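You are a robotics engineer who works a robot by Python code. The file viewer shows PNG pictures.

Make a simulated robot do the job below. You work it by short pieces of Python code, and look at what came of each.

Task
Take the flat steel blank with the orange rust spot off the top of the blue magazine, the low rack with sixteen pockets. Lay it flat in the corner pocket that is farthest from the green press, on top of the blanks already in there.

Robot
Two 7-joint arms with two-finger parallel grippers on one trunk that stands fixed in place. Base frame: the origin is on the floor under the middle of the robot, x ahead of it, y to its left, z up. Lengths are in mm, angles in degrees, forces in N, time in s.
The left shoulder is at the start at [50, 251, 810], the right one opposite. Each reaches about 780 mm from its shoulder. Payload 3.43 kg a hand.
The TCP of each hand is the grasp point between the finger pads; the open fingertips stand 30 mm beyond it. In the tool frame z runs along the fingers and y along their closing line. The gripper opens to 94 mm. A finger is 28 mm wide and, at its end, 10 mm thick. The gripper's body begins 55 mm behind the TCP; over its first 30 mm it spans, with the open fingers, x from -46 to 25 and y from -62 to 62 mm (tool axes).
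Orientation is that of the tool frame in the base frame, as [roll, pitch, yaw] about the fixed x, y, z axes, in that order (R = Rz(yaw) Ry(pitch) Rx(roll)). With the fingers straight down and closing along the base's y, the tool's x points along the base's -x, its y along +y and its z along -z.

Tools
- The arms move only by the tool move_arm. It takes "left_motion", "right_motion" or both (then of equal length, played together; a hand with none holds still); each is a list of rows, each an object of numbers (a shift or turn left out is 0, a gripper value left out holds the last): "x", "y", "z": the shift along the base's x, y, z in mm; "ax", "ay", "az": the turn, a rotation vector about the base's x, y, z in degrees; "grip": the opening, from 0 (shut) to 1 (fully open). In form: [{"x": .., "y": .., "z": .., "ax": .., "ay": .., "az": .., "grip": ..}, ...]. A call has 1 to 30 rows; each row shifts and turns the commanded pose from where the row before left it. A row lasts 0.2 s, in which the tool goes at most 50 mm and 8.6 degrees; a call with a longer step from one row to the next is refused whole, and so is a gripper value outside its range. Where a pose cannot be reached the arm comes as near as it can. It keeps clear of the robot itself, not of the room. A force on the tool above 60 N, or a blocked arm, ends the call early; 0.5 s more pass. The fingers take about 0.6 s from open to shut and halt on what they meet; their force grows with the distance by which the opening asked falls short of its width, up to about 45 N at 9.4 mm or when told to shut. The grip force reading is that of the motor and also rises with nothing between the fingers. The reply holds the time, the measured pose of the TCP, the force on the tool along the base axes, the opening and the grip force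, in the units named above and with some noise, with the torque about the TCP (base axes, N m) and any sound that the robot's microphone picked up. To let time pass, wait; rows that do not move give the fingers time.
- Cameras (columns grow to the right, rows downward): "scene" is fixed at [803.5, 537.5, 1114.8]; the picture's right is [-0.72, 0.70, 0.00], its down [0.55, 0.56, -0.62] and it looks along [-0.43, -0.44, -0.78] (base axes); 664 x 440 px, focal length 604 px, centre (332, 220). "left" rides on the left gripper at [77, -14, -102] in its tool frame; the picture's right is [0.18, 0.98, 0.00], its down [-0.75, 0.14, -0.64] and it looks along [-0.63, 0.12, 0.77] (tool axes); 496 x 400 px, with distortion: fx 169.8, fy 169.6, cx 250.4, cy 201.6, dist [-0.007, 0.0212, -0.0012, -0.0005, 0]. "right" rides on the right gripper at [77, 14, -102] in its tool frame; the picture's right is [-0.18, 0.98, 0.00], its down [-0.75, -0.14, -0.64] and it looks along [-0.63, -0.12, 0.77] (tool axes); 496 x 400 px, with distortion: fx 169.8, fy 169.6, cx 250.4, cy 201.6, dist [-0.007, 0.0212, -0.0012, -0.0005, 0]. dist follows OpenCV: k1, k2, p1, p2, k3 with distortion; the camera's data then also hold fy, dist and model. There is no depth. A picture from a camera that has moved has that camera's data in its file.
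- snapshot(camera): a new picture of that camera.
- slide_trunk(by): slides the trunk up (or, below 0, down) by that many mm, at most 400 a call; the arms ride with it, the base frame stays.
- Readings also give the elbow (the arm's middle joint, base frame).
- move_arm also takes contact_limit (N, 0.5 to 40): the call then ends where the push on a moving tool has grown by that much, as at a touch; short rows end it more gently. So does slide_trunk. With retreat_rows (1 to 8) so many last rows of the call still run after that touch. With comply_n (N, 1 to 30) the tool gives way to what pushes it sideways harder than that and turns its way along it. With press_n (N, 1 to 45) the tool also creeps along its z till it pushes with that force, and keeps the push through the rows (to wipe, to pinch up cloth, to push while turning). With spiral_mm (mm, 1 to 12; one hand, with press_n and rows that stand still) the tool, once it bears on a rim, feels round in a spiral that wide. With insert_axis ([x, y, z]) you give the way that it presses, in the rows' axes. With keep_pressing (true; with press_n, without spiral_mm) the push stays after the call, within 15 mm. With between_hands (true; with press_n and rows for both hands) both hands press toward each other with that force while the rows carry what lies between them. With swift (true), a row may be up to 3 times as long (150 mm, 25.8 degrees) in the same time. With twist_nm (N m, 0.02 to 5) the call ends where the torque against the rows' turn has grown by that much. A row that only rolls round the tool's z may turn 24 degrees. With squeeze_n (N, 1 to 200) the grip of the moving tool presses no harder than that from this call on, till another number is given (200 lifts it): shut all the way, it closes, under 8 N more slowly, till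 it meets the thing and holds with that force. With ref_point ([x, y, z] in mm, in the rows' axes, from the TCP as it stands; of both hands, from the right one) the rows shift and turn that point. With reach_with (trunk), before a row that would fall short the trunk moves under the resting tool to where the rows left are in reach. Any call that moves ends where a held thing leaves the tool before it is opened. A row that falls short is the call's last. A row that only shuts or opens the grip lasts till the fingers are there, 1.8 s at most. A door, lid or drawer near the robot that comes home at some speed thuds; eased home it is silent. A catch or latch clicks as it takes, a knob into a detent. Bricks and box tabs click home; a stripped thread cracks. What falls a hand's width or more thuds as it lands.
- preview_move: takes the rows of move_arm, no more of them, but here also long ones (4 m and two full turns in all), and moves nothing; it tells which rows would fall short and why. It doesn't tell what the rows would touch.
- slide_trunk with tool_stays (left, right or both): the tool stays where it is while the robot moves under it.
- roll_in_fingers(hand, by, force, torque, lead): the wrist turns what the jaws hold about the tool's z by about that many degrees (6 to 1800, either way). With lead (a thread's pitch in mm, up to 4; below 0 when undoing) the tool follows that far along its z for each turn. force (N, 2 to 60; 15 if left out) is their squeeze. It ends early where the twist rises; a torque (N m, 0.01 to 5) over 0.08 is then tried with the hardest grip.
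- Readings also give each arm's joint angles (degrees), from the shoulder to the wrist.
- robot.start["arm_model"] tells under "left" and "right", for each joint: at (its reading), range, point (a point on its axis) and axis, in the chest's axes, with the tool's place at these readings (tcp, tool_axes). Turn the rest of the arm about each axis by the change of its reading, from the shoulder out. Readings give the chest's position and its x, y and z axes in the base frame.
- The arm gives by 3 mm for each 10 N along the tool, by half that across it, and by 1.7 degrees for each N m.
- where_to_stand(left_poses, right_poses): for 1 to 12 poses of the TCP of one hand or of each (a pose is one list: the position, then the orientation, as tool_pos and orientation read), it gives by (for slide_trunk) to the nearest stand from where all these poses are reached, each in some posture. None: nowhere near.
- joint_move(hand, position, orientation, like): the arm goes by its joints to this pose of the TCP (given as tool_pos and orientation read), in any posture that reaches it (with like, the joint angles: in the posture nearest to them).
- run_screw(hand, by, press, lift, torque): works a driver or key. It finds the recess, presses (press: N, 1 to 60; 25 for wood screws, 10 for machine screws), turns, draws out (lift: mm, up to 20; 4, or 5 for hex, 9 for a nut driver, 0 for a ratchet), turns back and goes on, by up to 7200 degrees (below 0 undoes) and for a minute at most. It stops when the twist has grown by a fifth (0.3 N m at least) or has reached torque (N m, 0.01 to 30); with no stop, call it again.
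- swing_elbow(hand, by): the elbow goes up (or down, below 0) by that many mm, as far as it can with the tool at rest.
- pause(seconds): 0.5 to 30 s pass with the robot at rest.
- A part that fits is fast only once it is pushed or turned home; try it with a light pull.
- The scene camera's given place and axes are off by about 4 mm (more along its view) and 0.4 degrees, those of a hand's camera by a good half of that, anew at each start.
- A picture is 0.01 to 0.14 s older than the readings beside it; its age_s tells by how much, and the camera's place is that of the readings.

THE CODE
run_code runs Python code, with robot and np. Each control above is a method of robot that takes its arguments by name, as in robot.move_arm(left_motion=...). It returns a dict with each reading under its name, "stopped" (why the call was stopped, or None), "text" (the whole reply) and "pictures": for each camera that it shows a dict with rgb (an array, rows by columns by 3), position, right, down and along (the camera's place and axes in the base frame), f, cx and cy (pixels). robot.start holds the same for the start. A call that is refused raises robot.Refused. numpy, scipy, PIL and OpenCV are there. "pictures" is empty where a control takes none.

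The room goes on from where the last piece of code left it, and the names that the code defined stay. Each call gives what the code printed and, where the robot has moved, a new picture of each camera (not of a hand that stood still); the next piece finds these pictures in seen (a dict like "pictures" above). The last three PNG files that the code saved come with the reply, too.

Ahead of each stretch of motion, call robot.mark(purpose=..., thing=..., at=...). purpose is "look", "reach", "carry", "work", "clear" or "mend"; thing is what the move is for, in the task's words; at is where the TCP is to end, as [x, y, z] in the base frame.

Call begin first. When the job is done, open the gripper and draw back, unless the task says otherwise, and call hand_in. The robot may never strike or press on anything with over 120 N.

Request:
begin()

```text
The code runs in /workdir/runs/start0.
t: 0.0
left_tool_pos: [329.9, 317.7, 637.3]
left_orientation: [-180.0, 0.0, -179.9]
left_contact_force: [-0.2, -0.5, 0.1]
left_moment: [0.01, -0.01, 0.01]
left_opening: 93.9
left_grip_force: 0.1
left_joint angles: [-30.1, 117.4, 24.8, 129.0, 103.9, -69.3, 49.3]
left_elbow: [137.1, 512.1, 924.4]
right_tool_pos: [470.2, -0.3, 649.2]
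right_orientation: [179.9, -0.1, 179.8]
right_contact_force: [-0.4, 0.6, 0.2]
right_moment: [0.01, 0.01, -0.01]
right_opening: 93.9
right_grip_force: 0.0
right_joint angles: [80.1, 3.5, -69.7, 74.8, -105.2, 106.0, -112.5]
right_elbow: [346.1, -249.8, 765.1]
trunk travel left (down, up): [-25.0, 407.0]
chest position: [0.7, -0.3, 809.5]
chest axes: [[1.0, 0.0, 0.0], [0.0, 1.0, 0.0], [0.0, 0.0, 1.0]]
at 0 s; pictures: scene, right, left
```

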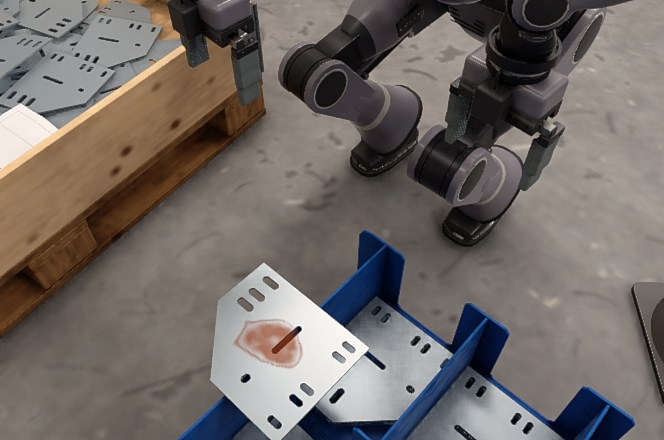

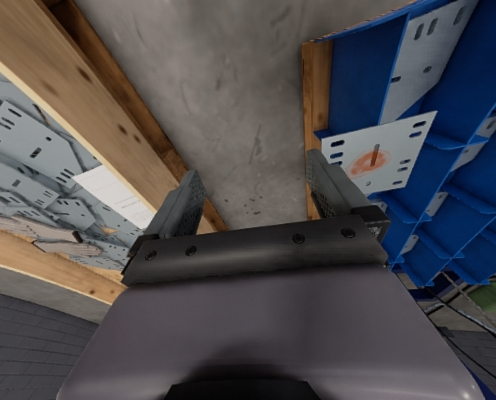

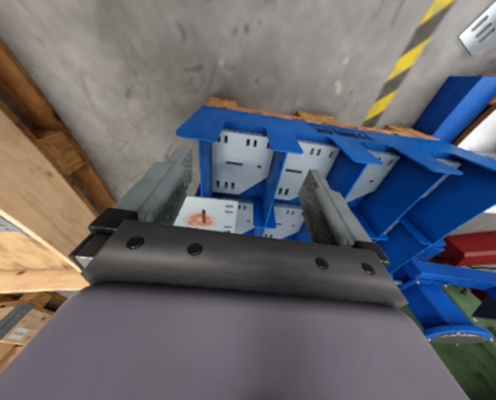

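```python
import numpy as np, cv2
from PIL import Image
print(robot.start.keys())
P0=robot.start['pictures']
for k,v in P0.items():
    print(k,{a:b for a,b in v.items() if a!='rgb'})
    im=Image.fromarray(v['rgb']); im.resize((im.width*3,im.height*3),Image.LANCZOS).save(f'{k}0.png')
print(robot.start['arm_model'])
print(robot.start['text'])
```

```text
dict_keys(['stopped', 'text', 't', 'left_tool_pos', 'left_orientation', 'left_contact_force', 'left_moment', 'left_opening', 'left_grip_force', 'left_joint angles', 'left_elbow', 'right_tool_pos', 'right_orientation', 'right_contact_force', 'right_moment', 'right_opening', 'right_grip_force', 'right_joint angles', 'right_elbow', 'trunk travel left (down, up)', 'chest position', 'chest axes', 'pictures', 'arm_model'])
scene {'position': array([ 803.5,  537.5, 1114.8]), 'right': array([-0.7165,  0.6976,  0.    ]), 'down': array([ 0.5475,  0.5623, -0.6197]), 'along': array([-0.4323, -0.444 , -0.7848]), 'f': 604.4, 'cx': 332.0, 'cy': 220.0, 'age_s': 0.035}
right {'position': array([393.1,  12.9, 751.7]), 'right': array([0.1838, 0.9829, 0.001 ]), 'down': array([ 0.7534, -0.1415,  0.6422]), 'along': array([ 0.6315, -0.1173, -0.7666]), 'f': 169.8, 'cx': 250.4, 'cy': 201.6, 'fy': 169.6, 'dist': array([-0.007 ,  0.0212, -0.0012, -0.0005,  0.    ]), 'model': 'radial', 'age_s': 0.044}
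left {'position': array([252.6, 303.2, 740.1]), 'right': array([-1.861e-01,  9.825e-01,  3.000e-04]), 'down': array([0.7529, 0.1423, 0.6425]), 'along': array([ 0.6312,  0.1198, -0.7663]), 'f': 169.8, 'cx': 250.4, 'cy': 201.6, 'fy': 169.6, 'dist': array([-0.007 ,  0.0212, -0.0012, -0.0005,  0.    ]), 'model': 'radial', 'age_s': 0.03}
{'left': {'at': [-30.1, 117.39, 24.83, 128.97, 103.95, -69.3, 49.31], 'range': [[-66.0, 170.0], [-23.0, 147.0], [-147.0, 147.0], [2.0, 144.0], [-164.0, 164.0], [-115.0, 115.0], [-172.0, 172.0]], 'point': [[50.0, 186.7, 0.0], [50.0, 251.1, 0.0], [70.6, 330.4, 35.5], [138.1, 511.5, 115.8], [210.2, 457.6, 87.8], [329.8, 318.8, 18.6], [329.9, 318.8, -36.4]], 'axis': [[0.0, -1.0, 0.0], [0.8652, 0.0, -0.5014], [-0.2307, -0.8879, -0.3981], [-0.0408, 0.4176, -0.9077], [-0.6108, 0.7085, 0.3534], [-0.7576, -0.6527, -0.0007], [-0.0006, -0.0004, 1.0]], 'slides': [False, False, False, False, False, False, False], 'tcp': [329.9, 318.9, -171.4], 'tool_axes': [[-1.0, -0.0011, -0.0006], [-0.0011, 1.0, 0.0004], [0.0006, 0.0004, -1.0]]}, 'right': {'at': [80.13, 3.46, -69.66, 74.84, -105.23, 106.02, -112.49], 'range': [[-66.0, 170.0], [-23.0, 147.0], [-147.0, 147.0], [2.0, 144.0], [-164.0, 164.0], [-115.0, 115.0], [-172.0, 172.0]], 'point': [[50.0, -186.7, 0.0], [50.0, -251.1, 0.0], [137.8, -256.5, -15.3], [345.0, -250.4, -44.3], [397.3, -174.7, -23.8], [469.5, -0.8, 30.3], [469.5, -0.8, -24.7]], 'axis': [[0.0, -1.0, 0.0], [-0.1714, 0.0, -0.9852], [0.9834, -0.0604, -0.1711], [0.14, -0.347, 0.9274], [0.3685, 0.8876, 0.2764], [-0.9235, 0.3836, -0.0003], [0.0004, 0.0003, -1.0]], 'slides': [False, False, False, False, False, False, False], 'tcp': [469.6, -0.8, -159.7], 'tool_axes': [[-1.0, 0.001, -0.0004], [0.001, 1.0, 0.0003], [0.0004, 0.0003, -1.0]]}}
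t: 0.0
left_tool_pos: [329.9, 317.7, 637.3]
left_orientation: [-180.0, 0.0, -179.9]
left_contact_force: [-0.2, -0.5, 0.1]
left_moment: [0.01, -0.01, 0.01]
left_opening: 93.9
left_grip_force: 0.1
left_joint angles: [-30.1, 117.4, 24.8, 129.0, 103.9, -69.3, 49.3]
left_elbow: [137.1, 512.1, 924.4]
right_tool_pos: [470.2, -0.3, 649.2]
right_orientation: [179.9, -0.1, 179.8]
right_contact_force: [-0.4, 0.6, 0.2]
right_moment: [0.01, 0.01, -0.01]
right_opening: 93.9
right_grip_force: 0.0
right_joint angles: [80.1, 3.5, -69.7, 74.8, -105.2, 106.0, -112.5]
right_elbow: [346.1, -249.8, 765.1]
trunk travel left (down, up): [-25.0, 407.0]
chest position: [0.7, -0.3, 809.5]
chest axes: [[1.0, 0.0, 0.0], [0.0, 1.0, 0.0], [0.0, 0.0, 1.0]]
at 0 s; pictures: scene0.png, right0.png, left0.png
```

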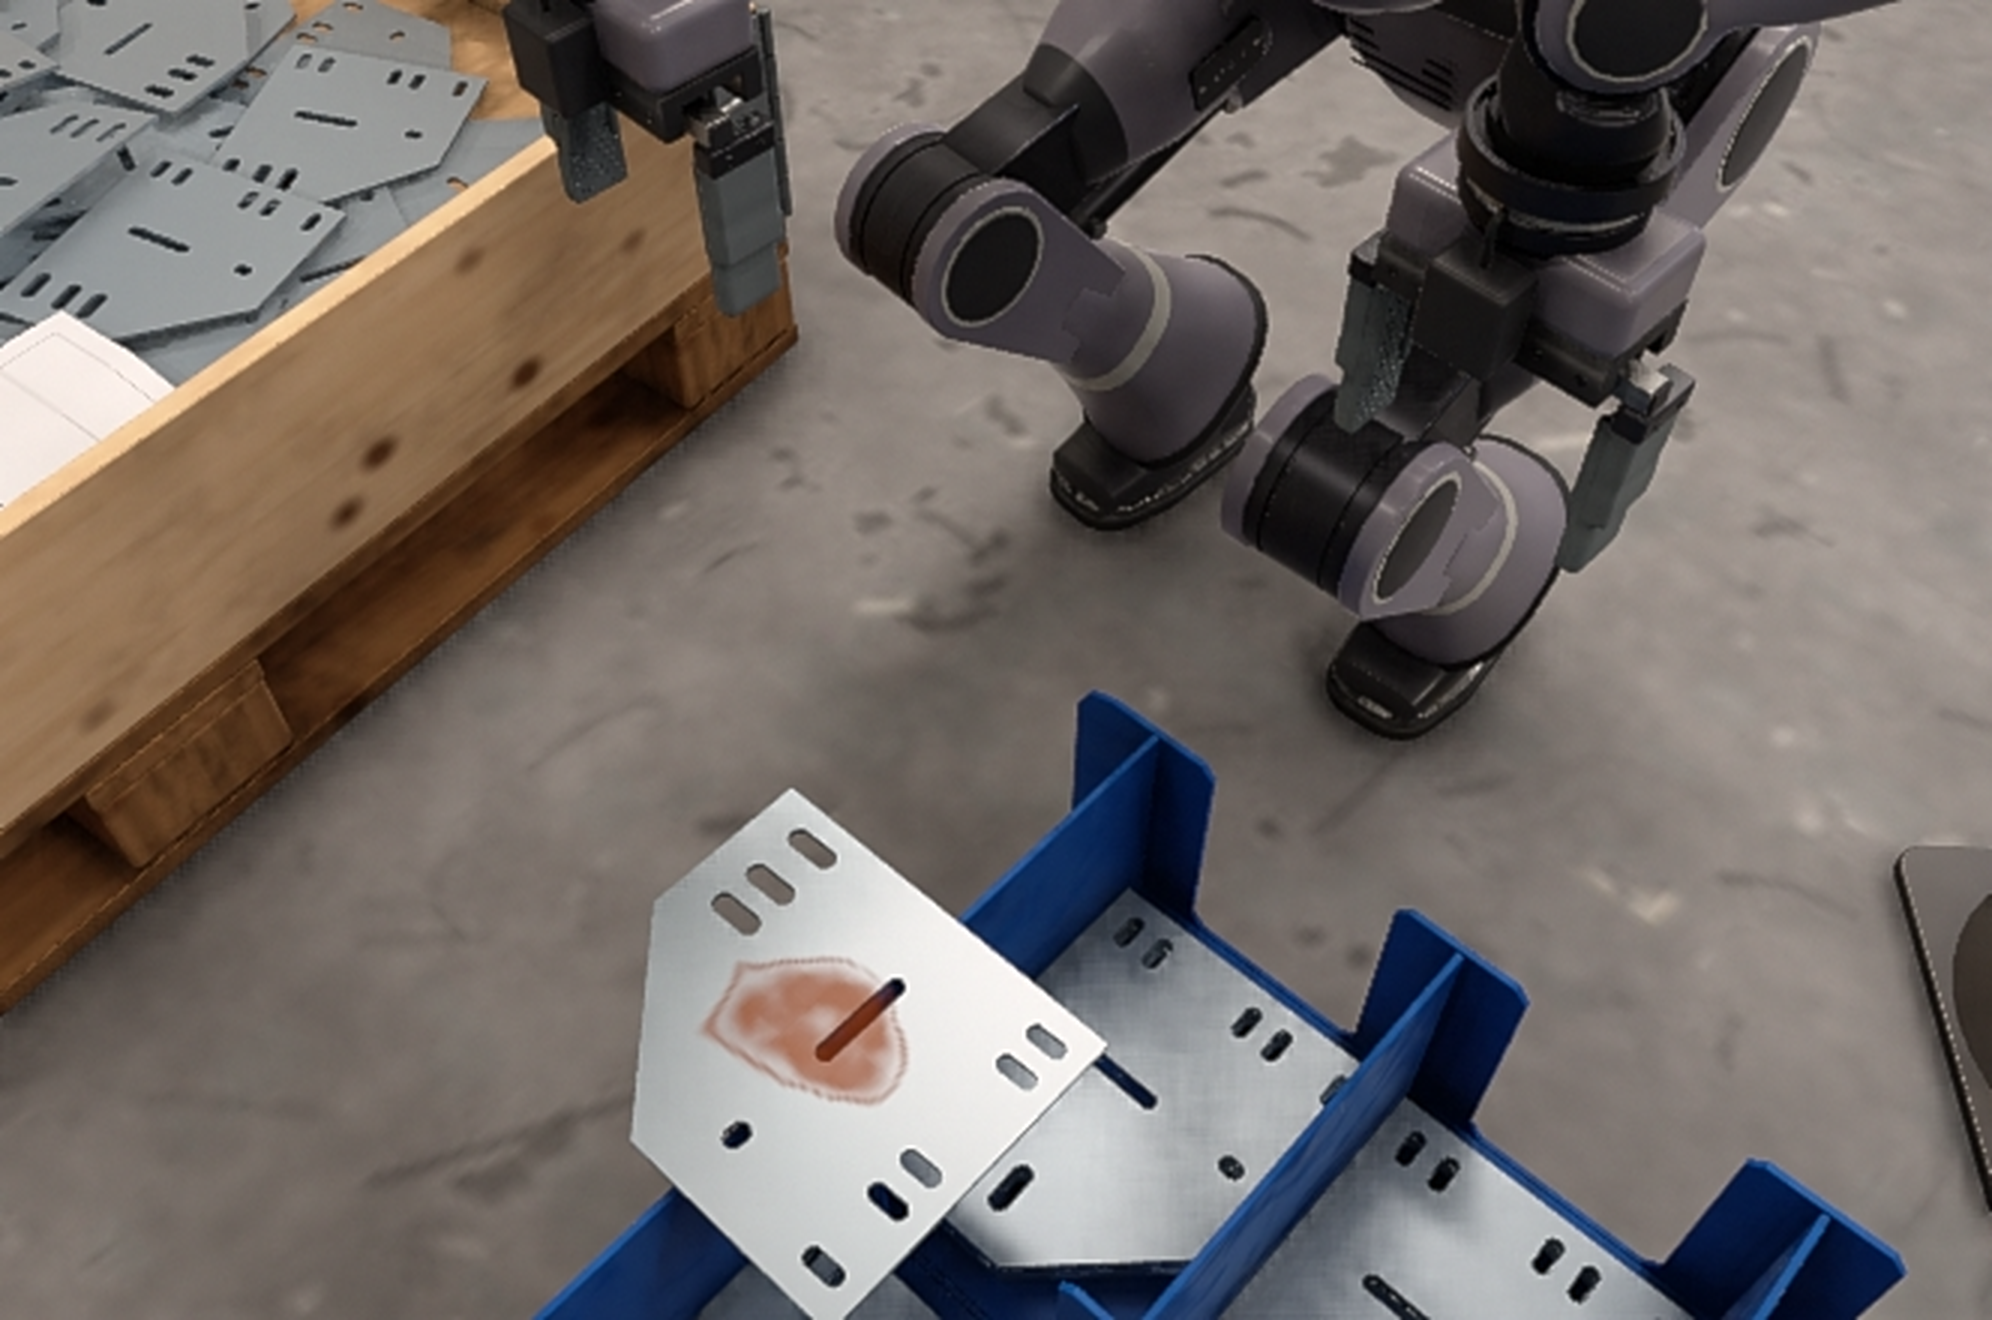

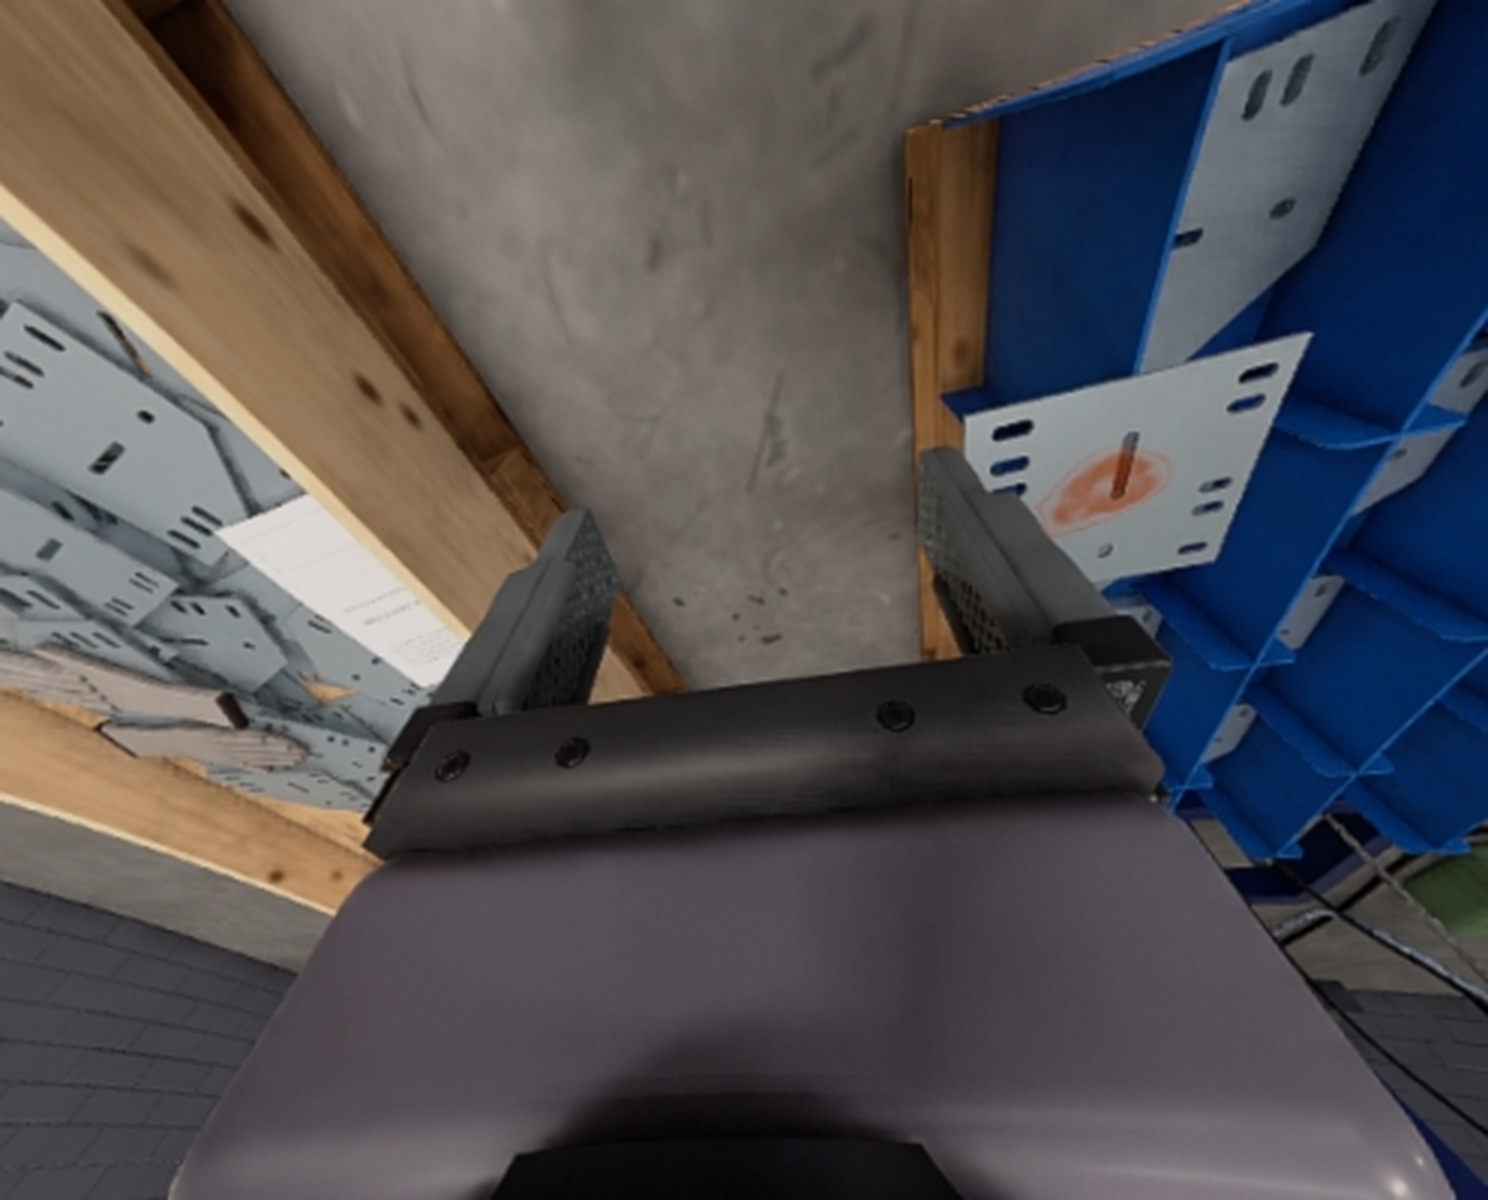

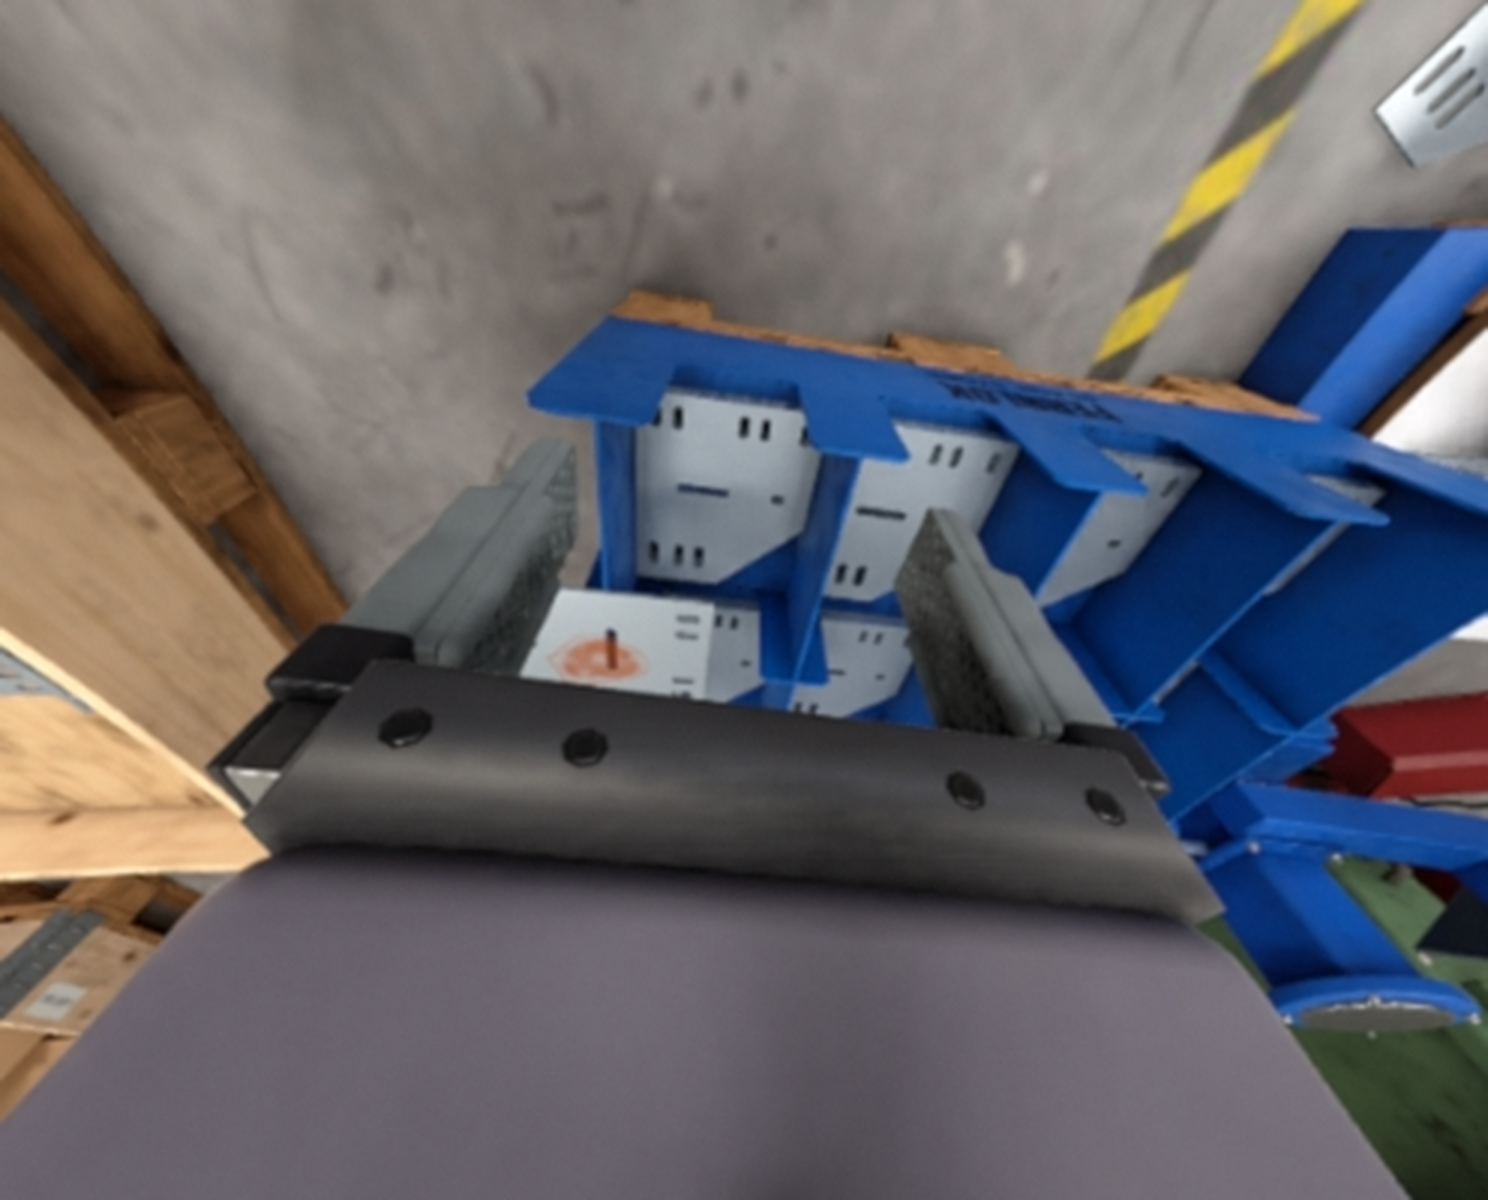

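```python
def K_of(c):
    return np.array([[c['f'],0,c['cx']],[0,c.get('fy',c['f']),c['cy']],[0,0,1.]])
def Rc(c):
    R=np.array([c['right'],c['down'],c['along']]).T
    U,_,Vt=np.linalg.svd(R); return U@Vt
def ray(c,u,v):
    d=c.get('dist',None)
    if d is None: n=np.array([(u-c['cx'])/c['f'],(v-c['cy'])/c['f']])
    else: n=cv2.undistortPointsIter(np.array([[[u,v]]],float),K_of(c),np.array(d),None,None,(3,50,1e-9))[0,0]
    r=Rc(c)@np.array([n[0],n[1],1.]); return np.array(c['position'],float),r/np.linalg.norm(r)
def proj(c,P):
    P=np.atleast_2d(np.array(P,float)); q=(P-c['position'])@Rc(c)
    d=c.get('dist',np.zeros(5))
    return cv2.projectPoints(q,np.zeros(3),np.zeros(3),K_of(c),np.array(d,float))[0][:,0]
def onz(c,u,v,z):
    o,r=ray(c,u,v); return o+r*(z-o[2])/r[2]
def tri(obs):
    A=np.zeros((3,3));b=np.zeros(3);rs=[]
    for c,u,v in obs:
        o,r=ray(c,u,v);M=np.eye(3)-np.outer(r,r);A+=M;b+=M@o;rs.append((o,r))
    p=np.linalg.solve(A,b)
    return p,[round(float(np.linalg.norm(np.cross(p-o,r))),1) for o,r in rs]
from PIL import ImageDraw
def crop(c,box,s,name,pts=None,step=10,gamma=1.0):
    rgb=c['rgb']
    if gamma!=1: rgb=(255*(rgb/255.)**gamma).astype(np.uint8)
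    im=Image.fromarray(rgb).crop(box); im=im.resize((im.width*s,im.height*s),Image.BICUBIC)
    d=ImageDraw.Draw(im)
    for u in range(-(-box[0]//step)*step,box[2],step):
        x=(u-box[0]+.5)*s; d.line([x,0,x,8],fill='yellow'); d.text((x+2,8),str(u),fill='yellow')
    for v in range(-(-box[1]//step)*step,box[3],step):
        y=(v-box[1]+.5)*s; d.line([0,y,8,y],fill='yellow'); d.text((10,y-5),str(v),fill='yellow')
    if pts is not None:
        for u,v in pts:
            x=(u-box[0]+.5)*s;y=(v-box[1]+.5)*s; d.ellipse([x-3,y-3,x+3,y+3],outline='red',fill='lime')
    im.save(name)
np.set_printoptions(precision=1,suppress=True)
S,Rr,L=P0['scene'],P0['right'],P0['left']
crop(S,(190,220,520,440),6,'a.png')
crop(Rr,(290,0,496,230),8,'b.png')
crop(L,(160,90,340,250),10,'c.png')
```

```text
at 0 s; pictures: a.png, b.png, c.png
```

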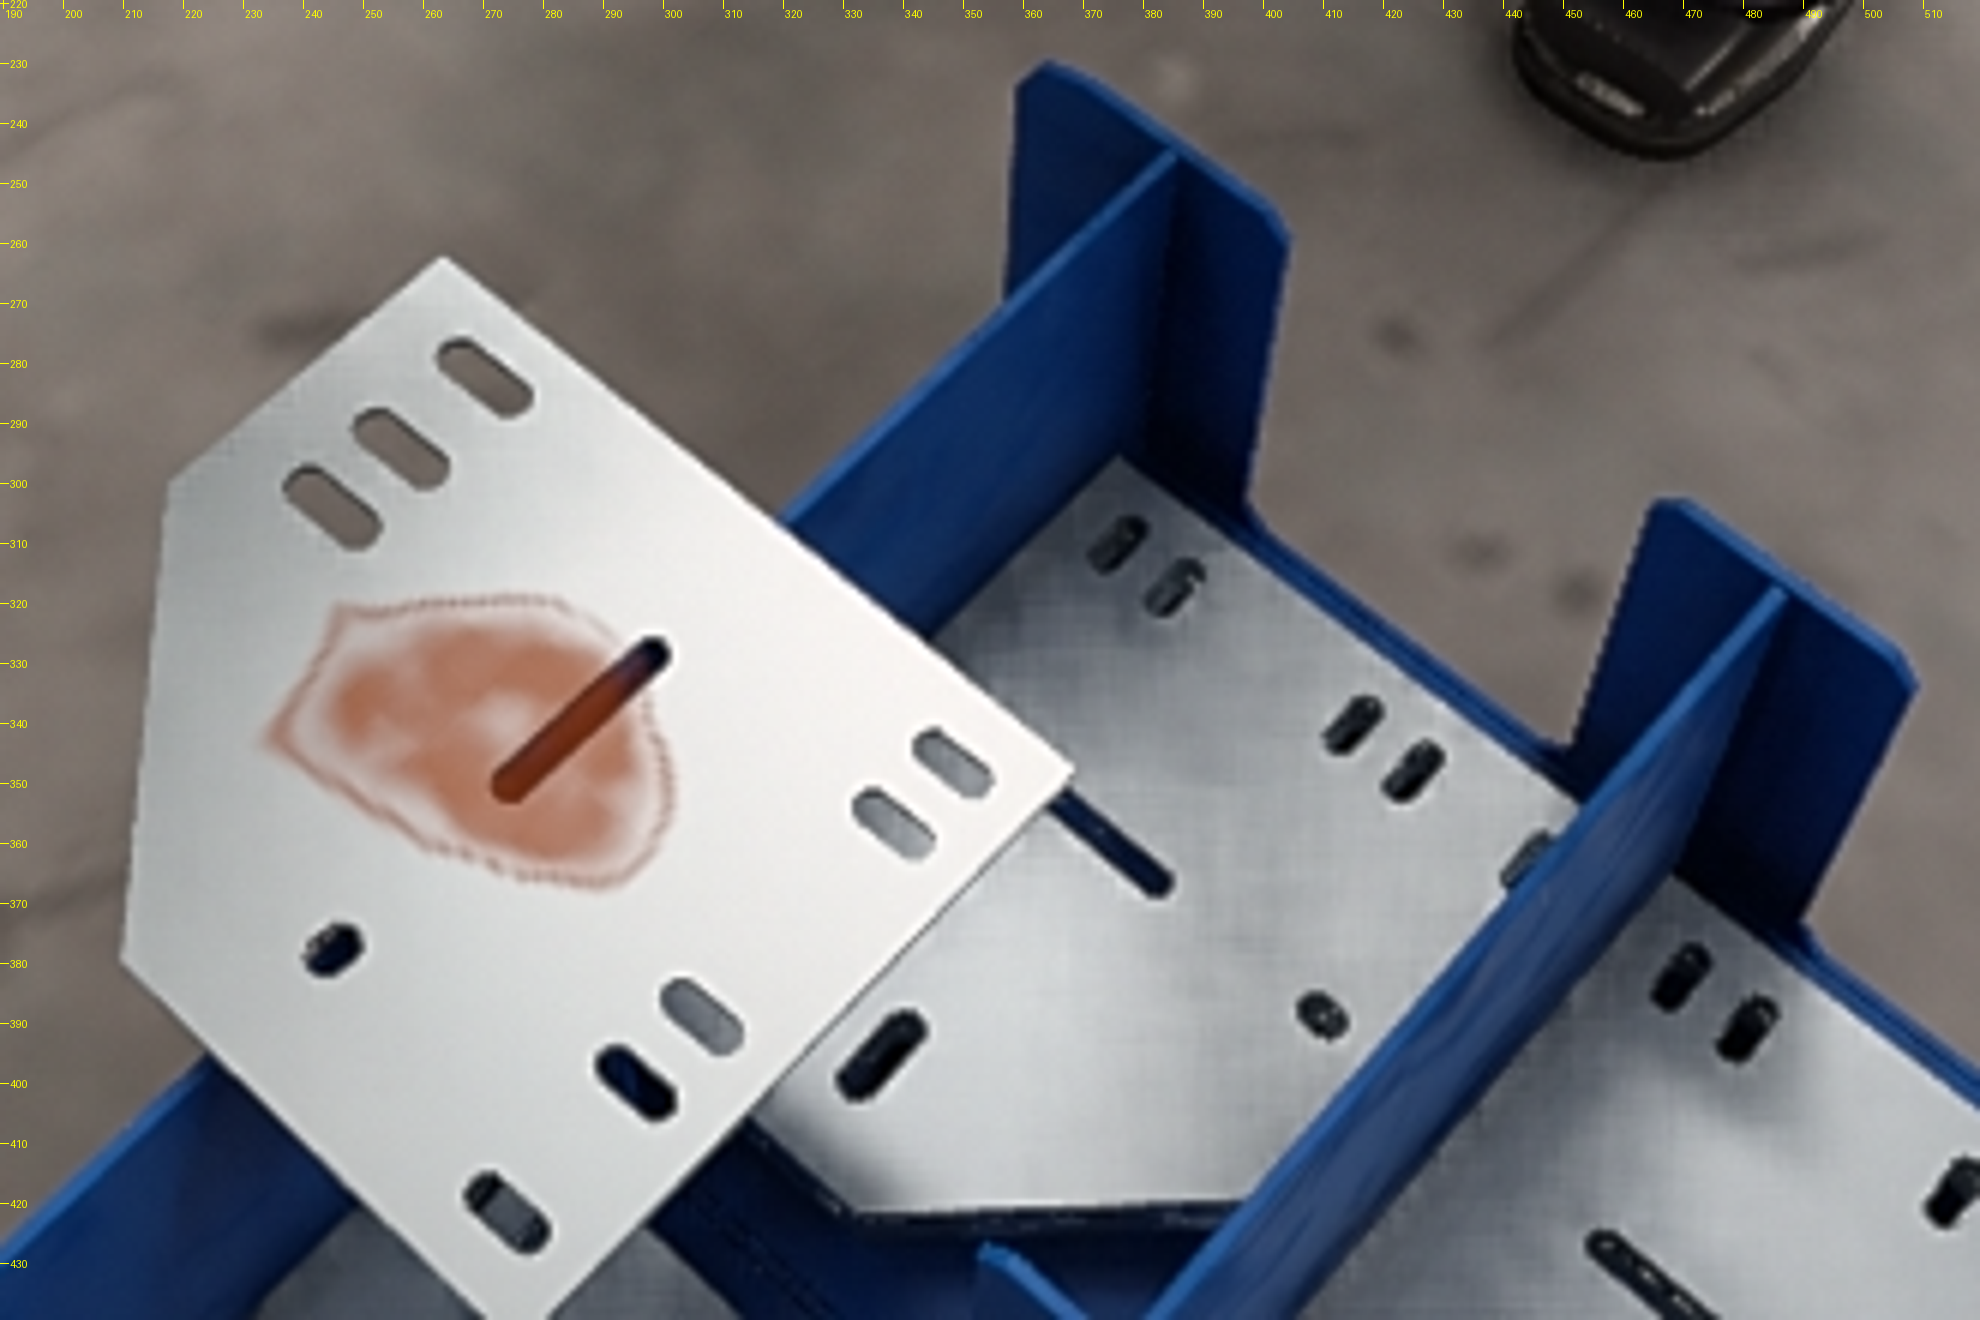

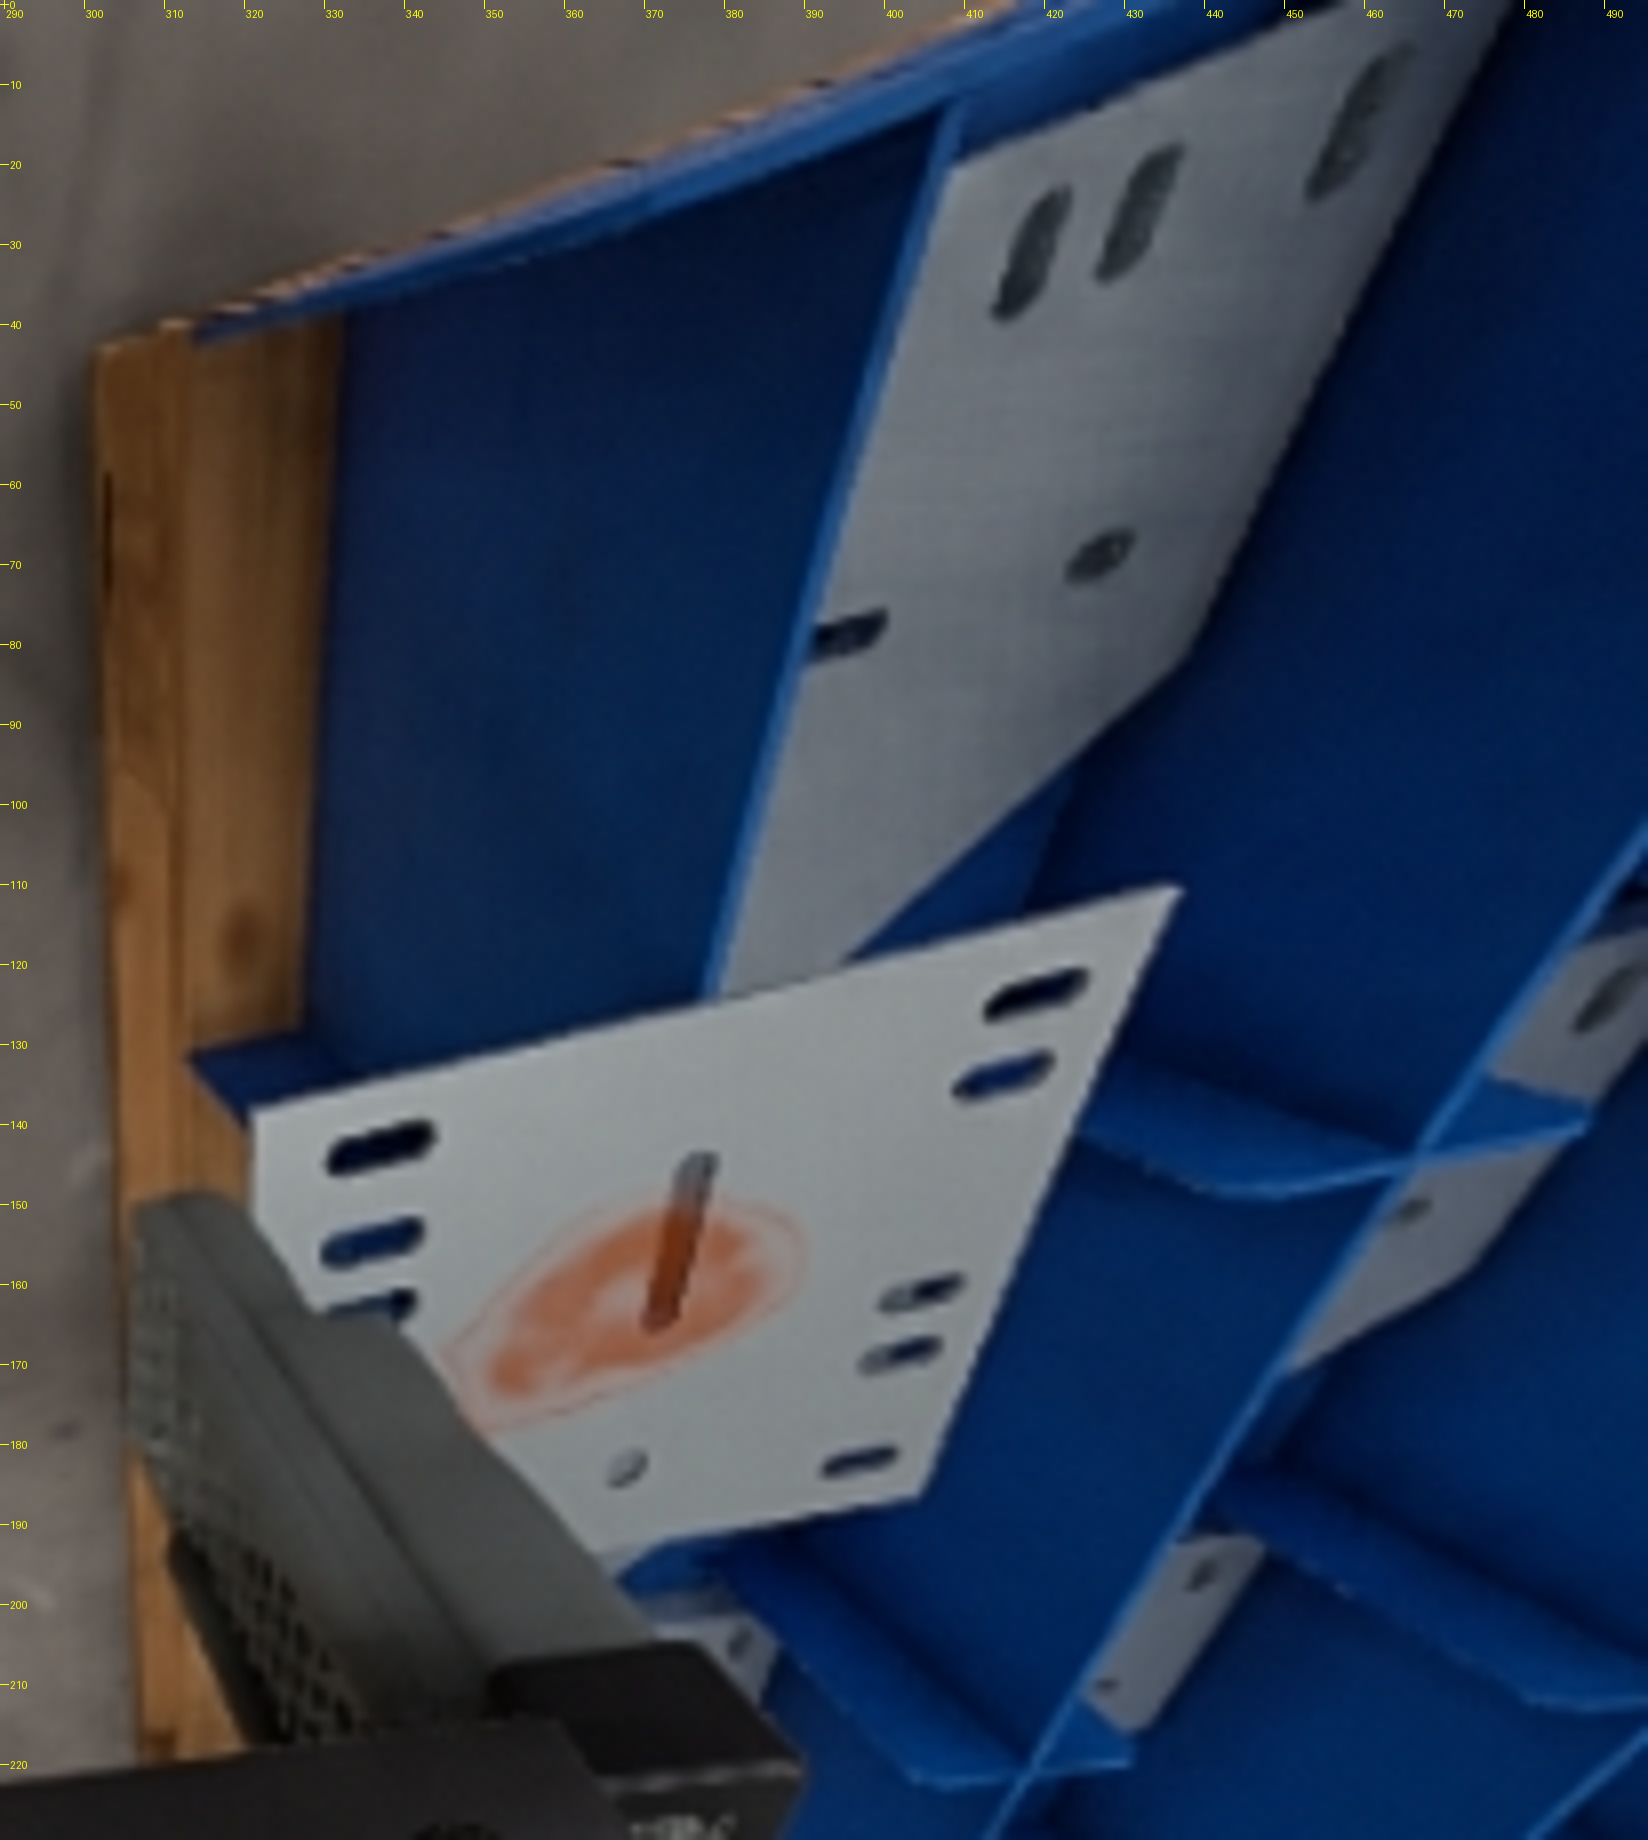

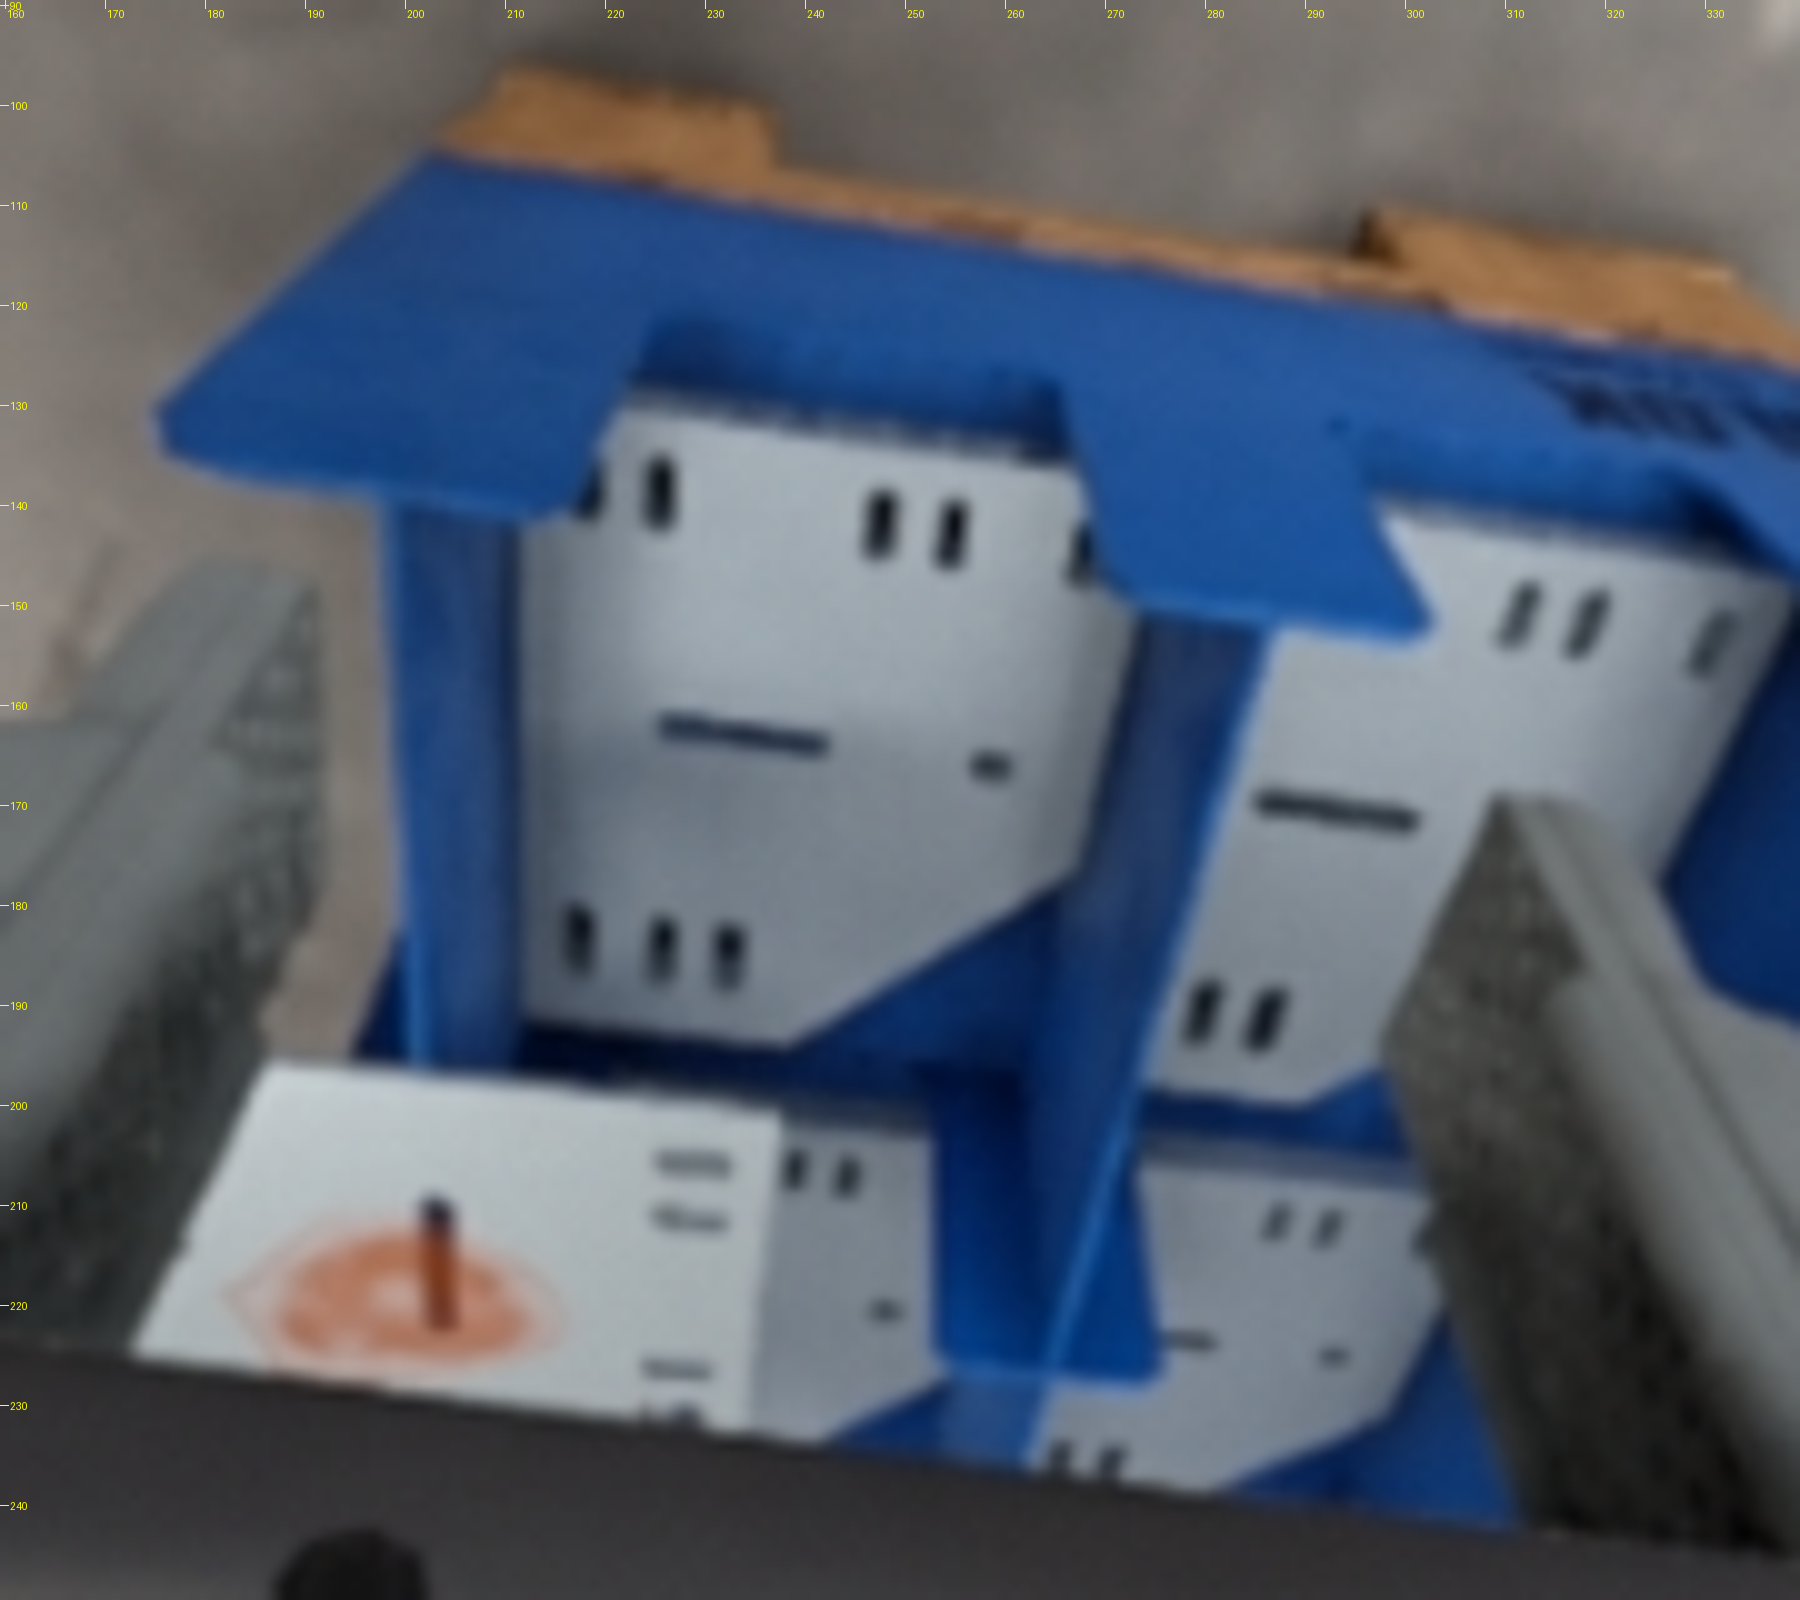

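```python
def cs(x,y): return (S,x/6+190-.5,y/6+220-.5)
def cr(x,y): return (Rr,x/8+290-.5,y/8-.5)
def cl(x,y): return (L,x/10+160-.5,y/10+90-.5)
F={'A':[cs(443,255),cr(250,1111),cl(266,1062)],'B':[cs(1076,769),cr(1184,886),cl(782,1112)],
's1':[cs(485,377),cr(381,1148)],'s2':[cs(402,449),cr(372,1243)],
't1':[cs(953,764),cr(1036,995),cl(693,1164)],'t2':[cs(894,824),cr(1003,1076),cl(690,1219)],'t3':[cs(702,1017),cr(921,1292),cl(677,1369)],
't4':[cs(636,1083),cr(900,1355)],'t5':[cs(507,1213),cr(860,1461)],'h':[cs(333,950),cr(627,1468)],
'p2':[cs(1175,588),cl(659,492)],'p3':[cs(1353,725),cr(1031,255),cl(881,524)],'p4':[cs(1414,771),cr(1140,213),cl(951,534)],
'ph':[cs(1322,1015),cr(1099,556),cl(990,767)],'ps3':[cs(881,1056),cl(729,957)],'pE':[cs(850,1213),cl(790,1047)],
'J1':[cs(1175,152),cr(955,100),cl(388,497)],'J2':[cs(1785,592),cl(1272,622)],
}
for k,o in F.items(): print(k,*tri(o))
```

```text
A [544.4 151.2 402.4] [26.7, 18.2, 40.3]
B [526.8 322.  412.8] [1.3, 0.9, 1.4]
s1 [552.9 160.6 414. ] [0.8, 0.8]
s2 [578.8 162.  414. ] [0.7, 0.7]
t1 [545.2 302.4 414.1] [0.4, 0.5, 0.2]
t2 [563.9 303.6 414.4] [0.4, 0.8, 0.6]
t3 [621.3 306.6 415.6] [0.5, 1.2, 1.0]
t4 [640.  308.  415.5] [0.6, 0.6]
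t5 [675.6 310.  415.9] [0.6, 0.6]
h [665.5 244.5 415.9] [0.8, 0.8]
p2 [423.4 267.  289.6] [1.6, 1.6]
p3 [421.4 325.7 292.6] [2.1, 1.6, 2.7]
p4 [420.4 344.6 293.3] [2.0, 1.6, 2.7]
ph [484.5 369.7 293.4] [1.4, 0.8, 1.8]
ps3 [565.8 303.3 291.9] [1.0, 1.0]
pE [597.1 326.4 293.7] [2.1, 2.1]
J1 [391.4 225.4 408.3] [1.1, 2.4, 2.4]
J2 [382.  401.  408.7] [2.4, 2.4]
at 0 s; pictures: none, as the robot has not moved
```

```python
from scipy.optimize import least_squares
from scipy.spatial.transform import Rotation as Rot
F['A']=F['A'][:2]
def adj(c,p):
    c2=dict(c); R=Rot.from_rotvec(np.radians(p[3:6])).as_matrix()@Rc(c)
    c2['position']=np.array(c['position'])+p[:3]; c2['right'],c2['down'],c2['along']=R.T; return c2
cams=[S,Rr,L]; keys=list(F)
def idx(c): return [i for i,x in enumerate(cams) if x is c][0]
X0=np.array([tri(F[k])[0] for k in keys])
def res(x):
    cp=x[:18].reshape(3,6); X=x[18:].reshape(-1,3); cc=[adj(c,p) for c,p in zip(cams,cp)]; r=[]
    for k,P in zip(keys,X):
        for c,u,v in F[k]: r+=list((proj(cc[idx(c)],P)[0]-[u,v])/(0.3 if k[0] not in 'J' else 1.0))
    r+=list(cp[0]/[3,3,3,.3,.3,.3])+list(cp[1]/[1.8,1.8,1.8,.2,.2,.2])+list(cp[2]/[1.8,1.8,1.8,.2,.2,.2])
    return np.array(r)
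sol=least_squares(res,np.r_[np.zeros(18),X0.ravel()],loss='soft_l1')
cp=sol.x[:18].reshape(3,6); print(np.round(cp,2).tolist())
S2,R2,L2=[adj(c,p) for c,p in zip(cams,cp)]
for k,P in zip(keys,sol.x[18:].reshape(-1,3)): print(k,P)
def ortho(c,z,xr,yr,s,name,gamma=0.7):
    xs=np.arange(xr[1],xr[0],-1/s); ys=np.arange(yr[1],yr[0],-1/s)
    Y,X=np.meshgrid(ys,xs); P=np.stack([X,Y,np.full_like(X,z)],-1).reshape(-1,3)
    q=(P-c['position'])@Rc(c); n=q[:,:2]/q[:,2:]; d=c.get('dist',np.zeros(5)); r2=(n**2).sum(1); k=1+d[0]*r2+d[1]*r2**2
    x=n[:,0]*k+2*d[2]*n[:,0]*n[:,1]+d[3]*(r2+2*n[:,0]**2); y=n[:,1]*k+d[2]*(r2+2*n[:,1]**2)+2*d[3]*n[:,0]*n[:,1]
    u=(x*c['f']+c['cx']).reshape(X.shape).astype(np.float32); v=(y*c.get('fy',c['f'])+c['cy']).reshape(X.shape).astype(np.float32)
    o=cv2.remap(c['rgb'],u,v,cv2.INTER_CUBIC); o=(255*(o/255.)**gamma).astype(np.uint8)
    im=Image.fromarray(o); d=ImageDraw.Draw(im)
    for x in range(-(-xr[0]//20)*20,xr[1],20):
        p=(xr[1]-x)*s; d.line([0,p,12,p],fill='yellow'); d.text((14,p-5),str(x),fill='yellow')
        for y in range(-(-yr[0]//20)*20,yr[1],20):
            q=(yr[1]-y)*s; d.point([(q,p),(q+1,p),(q,p+1),(q-1,p),(q,p-1)],fill='yellow')
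    for y in range(-(-yr[0]//20)*20,yr[1],20):
        p=(yr[1]-y)*s; d.line([p,0,p,12],fill='yellow'); d.text((p+2,12),str(y),fill='yellow')
    im.save(name)
ortho(S2,414.5,(340,740),(100,480),4,'a.png'); ortho(S2,293,(340,740),(180,480),4,'b.png'); ortho(L2,293,(340,740),(180,480),4,'c.png')
```

```text
[[-0.93, -0.4, 1.34, 0.22, 0.01, -0.12], [-1.55, -0.64, 1.79, 0.05, 0.16, -0.0], [2.68, 0.82, -5.42, -0.1, -0.01, 0.21]]
A [535.9 129.1 411.3]
B [525.4 323.7 413. ]
s1 [551.2 162.1 412.5]
s2 [577.1 163.4 412.5]
t1 [543.6 304.5 413.2]
t2 [562.2 305.5 413.3]
t3 [619.8 308.7 414.2]
t4 [638.7 309.9 414.8]
t5 [674.3 311.8 415.1]
h [664.2 246.1 415. ]
p2 [422.9 269.6 291.8]
p3 [420.1 327.3 292.9]
p4 [419.1 346.1 293.6]
ph [483.  371.4 293. ]
ps3 [564.3 305.5 292. ]
pE [595.8 327.5 293.1]
J1 [390.6 227.2 408.1]
J2 [381.3 402.  408.7]
at 0 s; pictures: a.png, b.png, c.png
```

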